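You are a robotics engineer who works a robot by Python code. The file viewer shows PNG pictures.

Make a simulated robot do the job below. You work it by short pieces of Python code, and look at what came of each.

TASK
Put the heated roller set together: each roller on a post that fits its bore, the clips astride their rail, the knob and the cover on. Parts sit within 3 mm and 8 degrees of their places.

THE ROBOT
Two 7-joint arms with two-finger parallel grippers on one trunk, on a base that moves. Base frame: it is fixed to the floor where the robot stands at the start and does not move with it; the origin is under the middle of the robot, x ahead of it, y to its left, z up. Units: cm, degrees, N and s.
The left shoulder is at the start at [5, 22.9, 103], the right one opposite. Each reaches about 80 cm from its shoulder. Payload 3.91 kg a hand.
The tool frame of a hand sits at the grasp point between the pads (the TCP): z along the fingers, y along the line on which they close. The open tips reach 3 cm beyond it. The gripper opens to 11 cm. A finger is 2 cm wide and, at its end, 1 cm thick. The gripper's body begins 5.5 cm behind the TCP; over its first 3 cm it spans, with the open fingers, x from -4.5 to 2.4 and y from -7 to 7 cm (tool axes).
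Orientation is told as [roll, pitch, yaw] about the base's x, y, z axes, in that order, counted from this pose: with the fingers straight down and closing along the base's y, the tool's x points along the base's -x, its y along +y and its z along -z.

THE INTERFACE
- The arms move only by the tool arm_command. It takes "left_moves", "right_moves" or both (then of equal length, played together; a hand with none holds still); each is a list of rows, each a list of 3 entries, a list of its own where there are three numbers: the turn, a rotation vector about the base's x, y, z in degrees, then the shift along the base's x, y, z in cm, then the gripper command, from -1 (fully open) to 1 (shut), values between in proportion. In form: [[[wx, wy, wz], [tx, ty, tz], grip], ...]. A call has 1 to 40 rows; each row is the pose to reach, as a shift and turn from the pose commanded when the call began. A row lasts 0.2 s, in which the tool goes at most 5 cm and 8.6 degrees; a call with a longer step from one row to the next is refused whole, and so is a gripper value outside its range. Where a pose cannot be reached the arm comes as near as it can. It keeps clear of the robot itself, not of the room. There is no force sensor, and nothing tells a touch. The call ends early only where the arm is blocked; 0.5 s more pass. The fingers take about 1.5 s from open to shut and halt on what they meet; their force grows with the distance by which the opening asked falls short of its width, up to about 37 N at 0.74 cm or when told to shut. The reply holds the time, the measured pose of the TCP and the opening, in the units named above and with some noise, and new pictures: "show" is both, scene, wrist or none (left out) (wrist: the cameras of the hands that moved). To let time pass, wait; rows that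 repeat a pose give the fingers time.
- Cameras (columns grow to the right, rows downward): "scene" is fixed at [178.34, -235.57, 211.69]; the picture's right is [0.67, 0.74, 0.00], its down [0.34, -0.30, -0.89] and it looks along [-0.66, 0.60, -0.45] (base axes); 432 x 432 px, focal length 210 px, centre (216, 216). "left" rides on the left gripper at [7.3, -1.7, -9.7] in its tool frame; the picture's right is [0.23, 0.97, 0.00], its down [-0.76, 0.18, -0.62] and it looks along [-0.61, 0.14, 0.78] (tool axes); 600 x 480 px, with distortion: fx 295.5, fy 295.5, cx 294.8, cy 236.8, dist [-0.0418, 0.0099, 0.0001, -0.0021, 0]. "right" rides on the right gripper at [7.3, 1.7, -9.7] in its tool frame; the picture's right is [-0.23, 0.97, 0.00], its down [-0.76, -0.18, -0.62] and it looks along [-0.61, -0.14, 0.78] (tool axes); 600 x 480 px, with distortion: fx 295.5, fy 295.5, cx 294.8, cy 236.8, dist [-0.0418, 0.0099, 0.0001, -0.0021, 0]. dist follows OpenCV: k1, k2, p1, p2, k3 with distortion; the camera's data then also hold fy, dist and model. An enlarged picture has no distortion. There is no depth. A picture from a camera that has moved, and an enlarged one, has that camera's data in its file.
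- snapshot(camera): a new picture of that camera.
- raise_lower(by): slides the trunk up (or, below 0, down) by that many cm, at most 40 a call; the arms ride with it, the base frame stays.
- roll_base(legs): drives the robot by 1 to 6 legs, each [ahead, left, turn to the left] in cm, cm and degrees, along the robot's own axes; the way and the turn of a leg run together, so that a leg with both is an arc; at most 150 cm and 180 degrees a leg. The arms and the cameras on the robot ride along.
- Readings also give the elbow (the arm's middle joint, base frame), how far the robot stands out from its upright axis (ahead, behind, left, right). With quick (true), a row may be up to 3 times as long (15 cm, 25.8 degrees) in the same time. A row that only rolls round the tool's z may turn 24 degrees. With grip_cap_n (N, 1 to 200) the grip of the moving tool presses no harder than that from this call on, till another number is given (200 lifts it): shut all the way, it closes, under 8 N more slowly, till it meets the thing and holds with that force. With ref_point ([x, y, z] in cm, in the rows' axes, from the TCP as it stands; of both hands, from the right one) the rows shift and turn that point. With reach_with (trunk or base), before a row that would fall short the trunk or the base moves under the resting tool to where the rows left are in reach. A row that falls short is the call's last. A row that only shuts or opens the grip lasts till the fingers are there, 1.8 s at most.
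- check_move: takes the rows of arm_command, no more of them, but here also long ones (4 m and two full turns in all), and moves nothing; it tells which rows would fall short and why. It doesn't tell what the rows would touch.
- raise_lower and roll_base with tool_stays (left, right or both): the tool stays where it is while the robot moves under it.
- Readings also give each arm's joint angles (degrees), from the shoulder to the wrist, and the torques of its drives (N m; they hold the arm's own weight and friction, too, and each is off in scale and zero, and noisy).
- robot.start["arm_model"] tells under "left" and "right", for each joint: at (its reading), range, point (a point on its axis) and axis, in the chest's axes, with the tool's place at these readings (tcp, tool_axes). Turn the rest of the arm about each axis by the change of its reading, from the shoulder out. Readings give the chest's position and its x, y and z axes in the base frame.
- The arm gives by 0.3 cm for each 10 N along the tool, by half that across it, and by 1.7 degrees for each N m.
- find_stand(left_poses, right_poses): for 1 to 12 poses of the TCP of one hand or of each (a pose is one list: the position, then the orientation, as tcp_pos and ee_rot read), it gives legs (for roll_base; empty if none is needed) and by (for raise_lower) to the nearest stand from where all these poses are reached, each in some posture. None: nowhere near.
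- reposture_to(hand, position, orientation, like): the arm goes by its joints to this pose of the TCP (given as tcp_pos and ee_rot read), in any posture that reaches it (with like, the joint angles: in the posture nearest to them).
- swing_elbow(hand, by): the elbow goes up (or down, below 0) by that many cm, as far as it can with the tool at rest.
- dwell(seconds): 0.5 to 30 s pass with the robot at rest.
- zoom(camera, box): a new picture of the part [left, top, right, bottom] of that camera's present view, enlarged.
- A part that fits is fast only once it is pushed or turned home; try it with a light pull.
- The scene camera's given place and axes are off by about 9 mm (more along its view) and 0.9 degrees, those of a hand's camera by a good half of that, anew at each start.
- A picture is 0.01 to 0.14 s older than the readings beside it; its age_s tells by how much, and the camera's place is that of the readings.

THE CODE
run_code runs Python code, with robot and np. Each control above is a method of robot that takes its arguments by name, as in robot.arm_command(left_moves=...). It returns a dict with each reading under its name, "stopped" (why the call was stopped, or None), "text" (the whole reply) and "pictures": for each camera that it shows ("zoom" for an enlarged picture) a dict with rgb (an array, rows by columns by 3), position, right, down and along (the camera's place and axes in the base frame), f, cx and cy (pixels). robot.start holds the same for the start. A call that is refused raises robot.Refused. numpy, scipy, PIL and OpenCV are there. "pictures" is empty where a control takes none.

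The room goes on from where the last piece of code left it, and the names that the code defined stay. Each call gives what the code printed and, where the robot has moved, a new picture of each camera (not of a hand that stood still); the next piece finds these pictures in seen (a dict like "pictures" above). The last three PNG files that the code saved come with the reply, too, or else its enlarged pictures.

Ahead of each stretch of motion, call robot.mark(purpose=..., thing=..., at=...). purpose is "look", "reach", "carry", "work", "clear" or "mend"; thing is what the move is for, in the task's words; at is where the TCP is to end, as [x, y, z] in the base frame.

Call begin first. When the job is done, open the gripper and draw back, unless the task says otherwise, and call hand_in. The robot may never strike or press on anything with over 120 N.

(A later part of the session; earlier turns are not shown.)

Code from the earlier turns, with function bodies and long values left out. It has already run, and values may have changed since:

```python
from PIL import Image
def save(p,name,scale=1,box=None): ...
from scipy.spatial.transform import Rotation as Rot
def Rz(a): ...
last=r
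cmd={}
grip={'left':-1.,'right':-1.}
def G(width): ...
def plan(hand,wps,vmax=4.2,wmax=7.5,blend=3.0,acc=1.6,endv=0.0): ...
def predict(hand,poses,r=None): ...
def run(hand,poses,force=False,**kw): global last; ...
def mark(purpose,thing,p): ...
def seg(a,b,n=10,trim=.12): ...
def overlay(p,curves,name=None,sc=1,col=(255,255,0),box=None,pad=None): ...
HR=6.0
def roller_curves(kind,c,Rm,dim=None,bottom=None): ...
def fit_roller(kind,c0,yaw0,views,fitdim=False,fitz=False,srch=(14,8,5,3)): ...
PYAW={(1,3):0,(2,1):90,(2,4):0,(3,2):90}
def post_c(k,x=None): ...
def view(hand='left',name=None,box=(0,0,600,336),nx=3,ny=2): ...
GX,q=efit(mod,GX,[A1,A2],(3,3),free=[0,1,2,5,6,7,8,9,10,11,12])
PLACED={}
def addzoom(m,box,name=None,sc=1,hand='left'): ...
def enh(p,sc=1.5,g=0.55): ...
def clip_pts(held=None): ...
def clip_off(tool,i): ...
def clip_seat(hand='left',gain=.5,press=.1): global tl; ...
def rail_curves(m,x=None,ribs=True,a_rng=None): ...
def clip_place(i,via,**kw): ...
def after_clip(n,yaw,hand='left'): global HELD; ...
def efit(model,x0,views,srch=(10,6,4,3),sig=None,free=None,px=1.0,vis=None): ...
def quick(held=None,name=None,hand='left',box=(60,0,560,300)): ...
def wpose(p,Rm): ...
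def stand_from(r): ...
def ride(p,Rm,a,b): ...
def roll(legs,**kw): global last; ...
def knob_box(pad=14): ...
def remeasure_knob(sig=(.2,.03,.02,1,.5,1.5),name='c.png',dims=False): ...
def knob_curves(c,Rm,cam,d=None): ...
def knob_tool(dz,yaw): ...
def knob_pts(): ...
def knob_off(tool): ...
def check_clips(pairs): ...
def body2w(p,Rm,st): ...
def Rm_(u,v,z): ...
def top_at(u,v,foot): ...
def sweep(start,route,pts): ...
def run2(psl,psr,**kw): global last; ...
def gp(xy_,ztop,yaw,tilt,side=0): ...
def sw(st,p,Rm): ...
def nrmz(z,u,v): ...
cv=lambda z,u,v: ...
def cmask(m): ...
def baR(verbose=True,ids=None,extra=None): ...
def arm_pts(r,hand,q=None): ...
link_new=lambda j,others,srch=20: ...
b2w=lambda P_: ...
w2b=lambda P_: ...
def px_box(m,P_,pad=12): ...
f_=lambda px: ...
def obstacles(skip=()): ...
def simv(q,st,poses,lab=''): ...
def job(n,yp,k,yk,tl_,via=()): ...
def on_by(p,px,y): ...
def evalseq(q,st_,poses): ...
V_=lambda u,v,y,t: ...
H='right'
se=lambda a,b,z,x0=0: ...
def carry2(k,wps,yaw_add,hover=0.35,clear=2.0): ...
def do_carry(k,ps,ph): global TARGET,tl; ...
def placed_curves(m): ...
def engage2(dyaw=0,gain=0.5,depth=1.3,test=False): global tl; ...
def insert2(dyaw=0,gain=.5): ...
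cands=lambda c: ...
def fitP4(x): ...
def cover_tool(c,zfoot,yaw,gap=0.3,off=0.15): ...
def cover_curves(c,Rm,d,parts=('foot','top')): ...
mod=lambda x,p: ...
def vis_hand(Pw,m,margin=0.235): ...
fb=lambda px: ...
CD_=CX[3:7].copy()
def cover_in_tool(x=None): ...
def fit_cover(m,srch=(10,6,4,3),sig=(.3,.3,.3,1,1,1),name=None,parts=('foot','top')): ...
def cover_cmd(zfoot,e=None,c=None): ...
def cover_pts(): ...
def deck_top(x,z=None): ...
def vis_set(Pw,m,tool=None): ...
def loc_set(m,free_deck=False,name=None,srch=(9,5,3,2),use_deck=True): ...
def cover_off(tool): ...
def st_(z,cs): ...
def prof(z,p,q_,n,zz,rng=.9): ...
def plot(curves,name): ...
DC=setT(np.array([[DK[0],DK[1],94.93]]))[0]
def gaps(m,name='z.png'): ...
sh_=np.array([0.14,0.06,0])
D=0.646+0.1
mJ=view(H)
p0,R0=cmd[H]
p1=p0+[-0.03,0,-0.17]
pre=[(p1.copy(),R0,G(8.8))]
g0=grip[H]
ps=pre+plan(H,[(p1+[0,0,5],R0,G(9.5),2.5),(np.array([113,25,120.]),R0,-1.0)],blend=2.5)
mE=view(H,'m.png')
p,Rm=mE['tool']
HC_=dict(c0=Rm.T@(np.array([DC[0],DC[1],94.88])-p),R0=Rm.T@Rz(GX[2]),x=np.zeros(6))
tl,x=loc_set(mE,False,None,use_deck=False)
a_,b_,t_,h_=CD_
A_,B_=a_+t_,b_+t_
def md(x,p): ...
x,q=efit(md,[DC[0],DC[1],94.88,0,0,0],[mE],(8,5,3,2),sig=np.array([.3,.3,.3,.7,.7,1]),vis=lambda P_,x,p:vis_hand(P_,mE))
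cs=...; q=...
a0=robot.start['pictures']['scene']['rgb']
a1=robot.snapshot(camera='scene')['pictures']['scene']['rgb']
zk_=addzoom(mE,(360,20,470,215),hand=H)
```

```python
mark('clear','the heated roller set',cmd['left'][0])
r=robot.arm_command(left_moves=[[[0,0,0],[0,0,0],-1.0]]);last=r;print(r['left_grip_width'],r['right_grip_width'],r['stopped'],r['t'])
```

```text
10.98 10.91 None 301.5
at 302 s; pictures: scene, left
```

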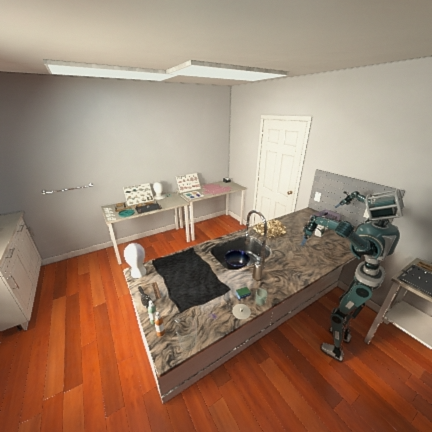

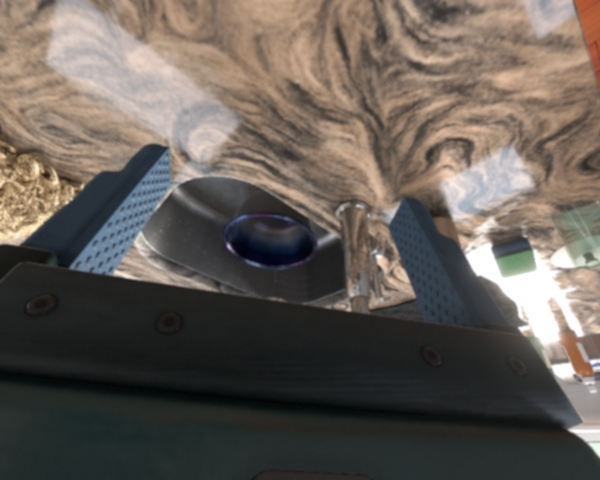

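Request:
hand_in()

```text
Handed in.
```

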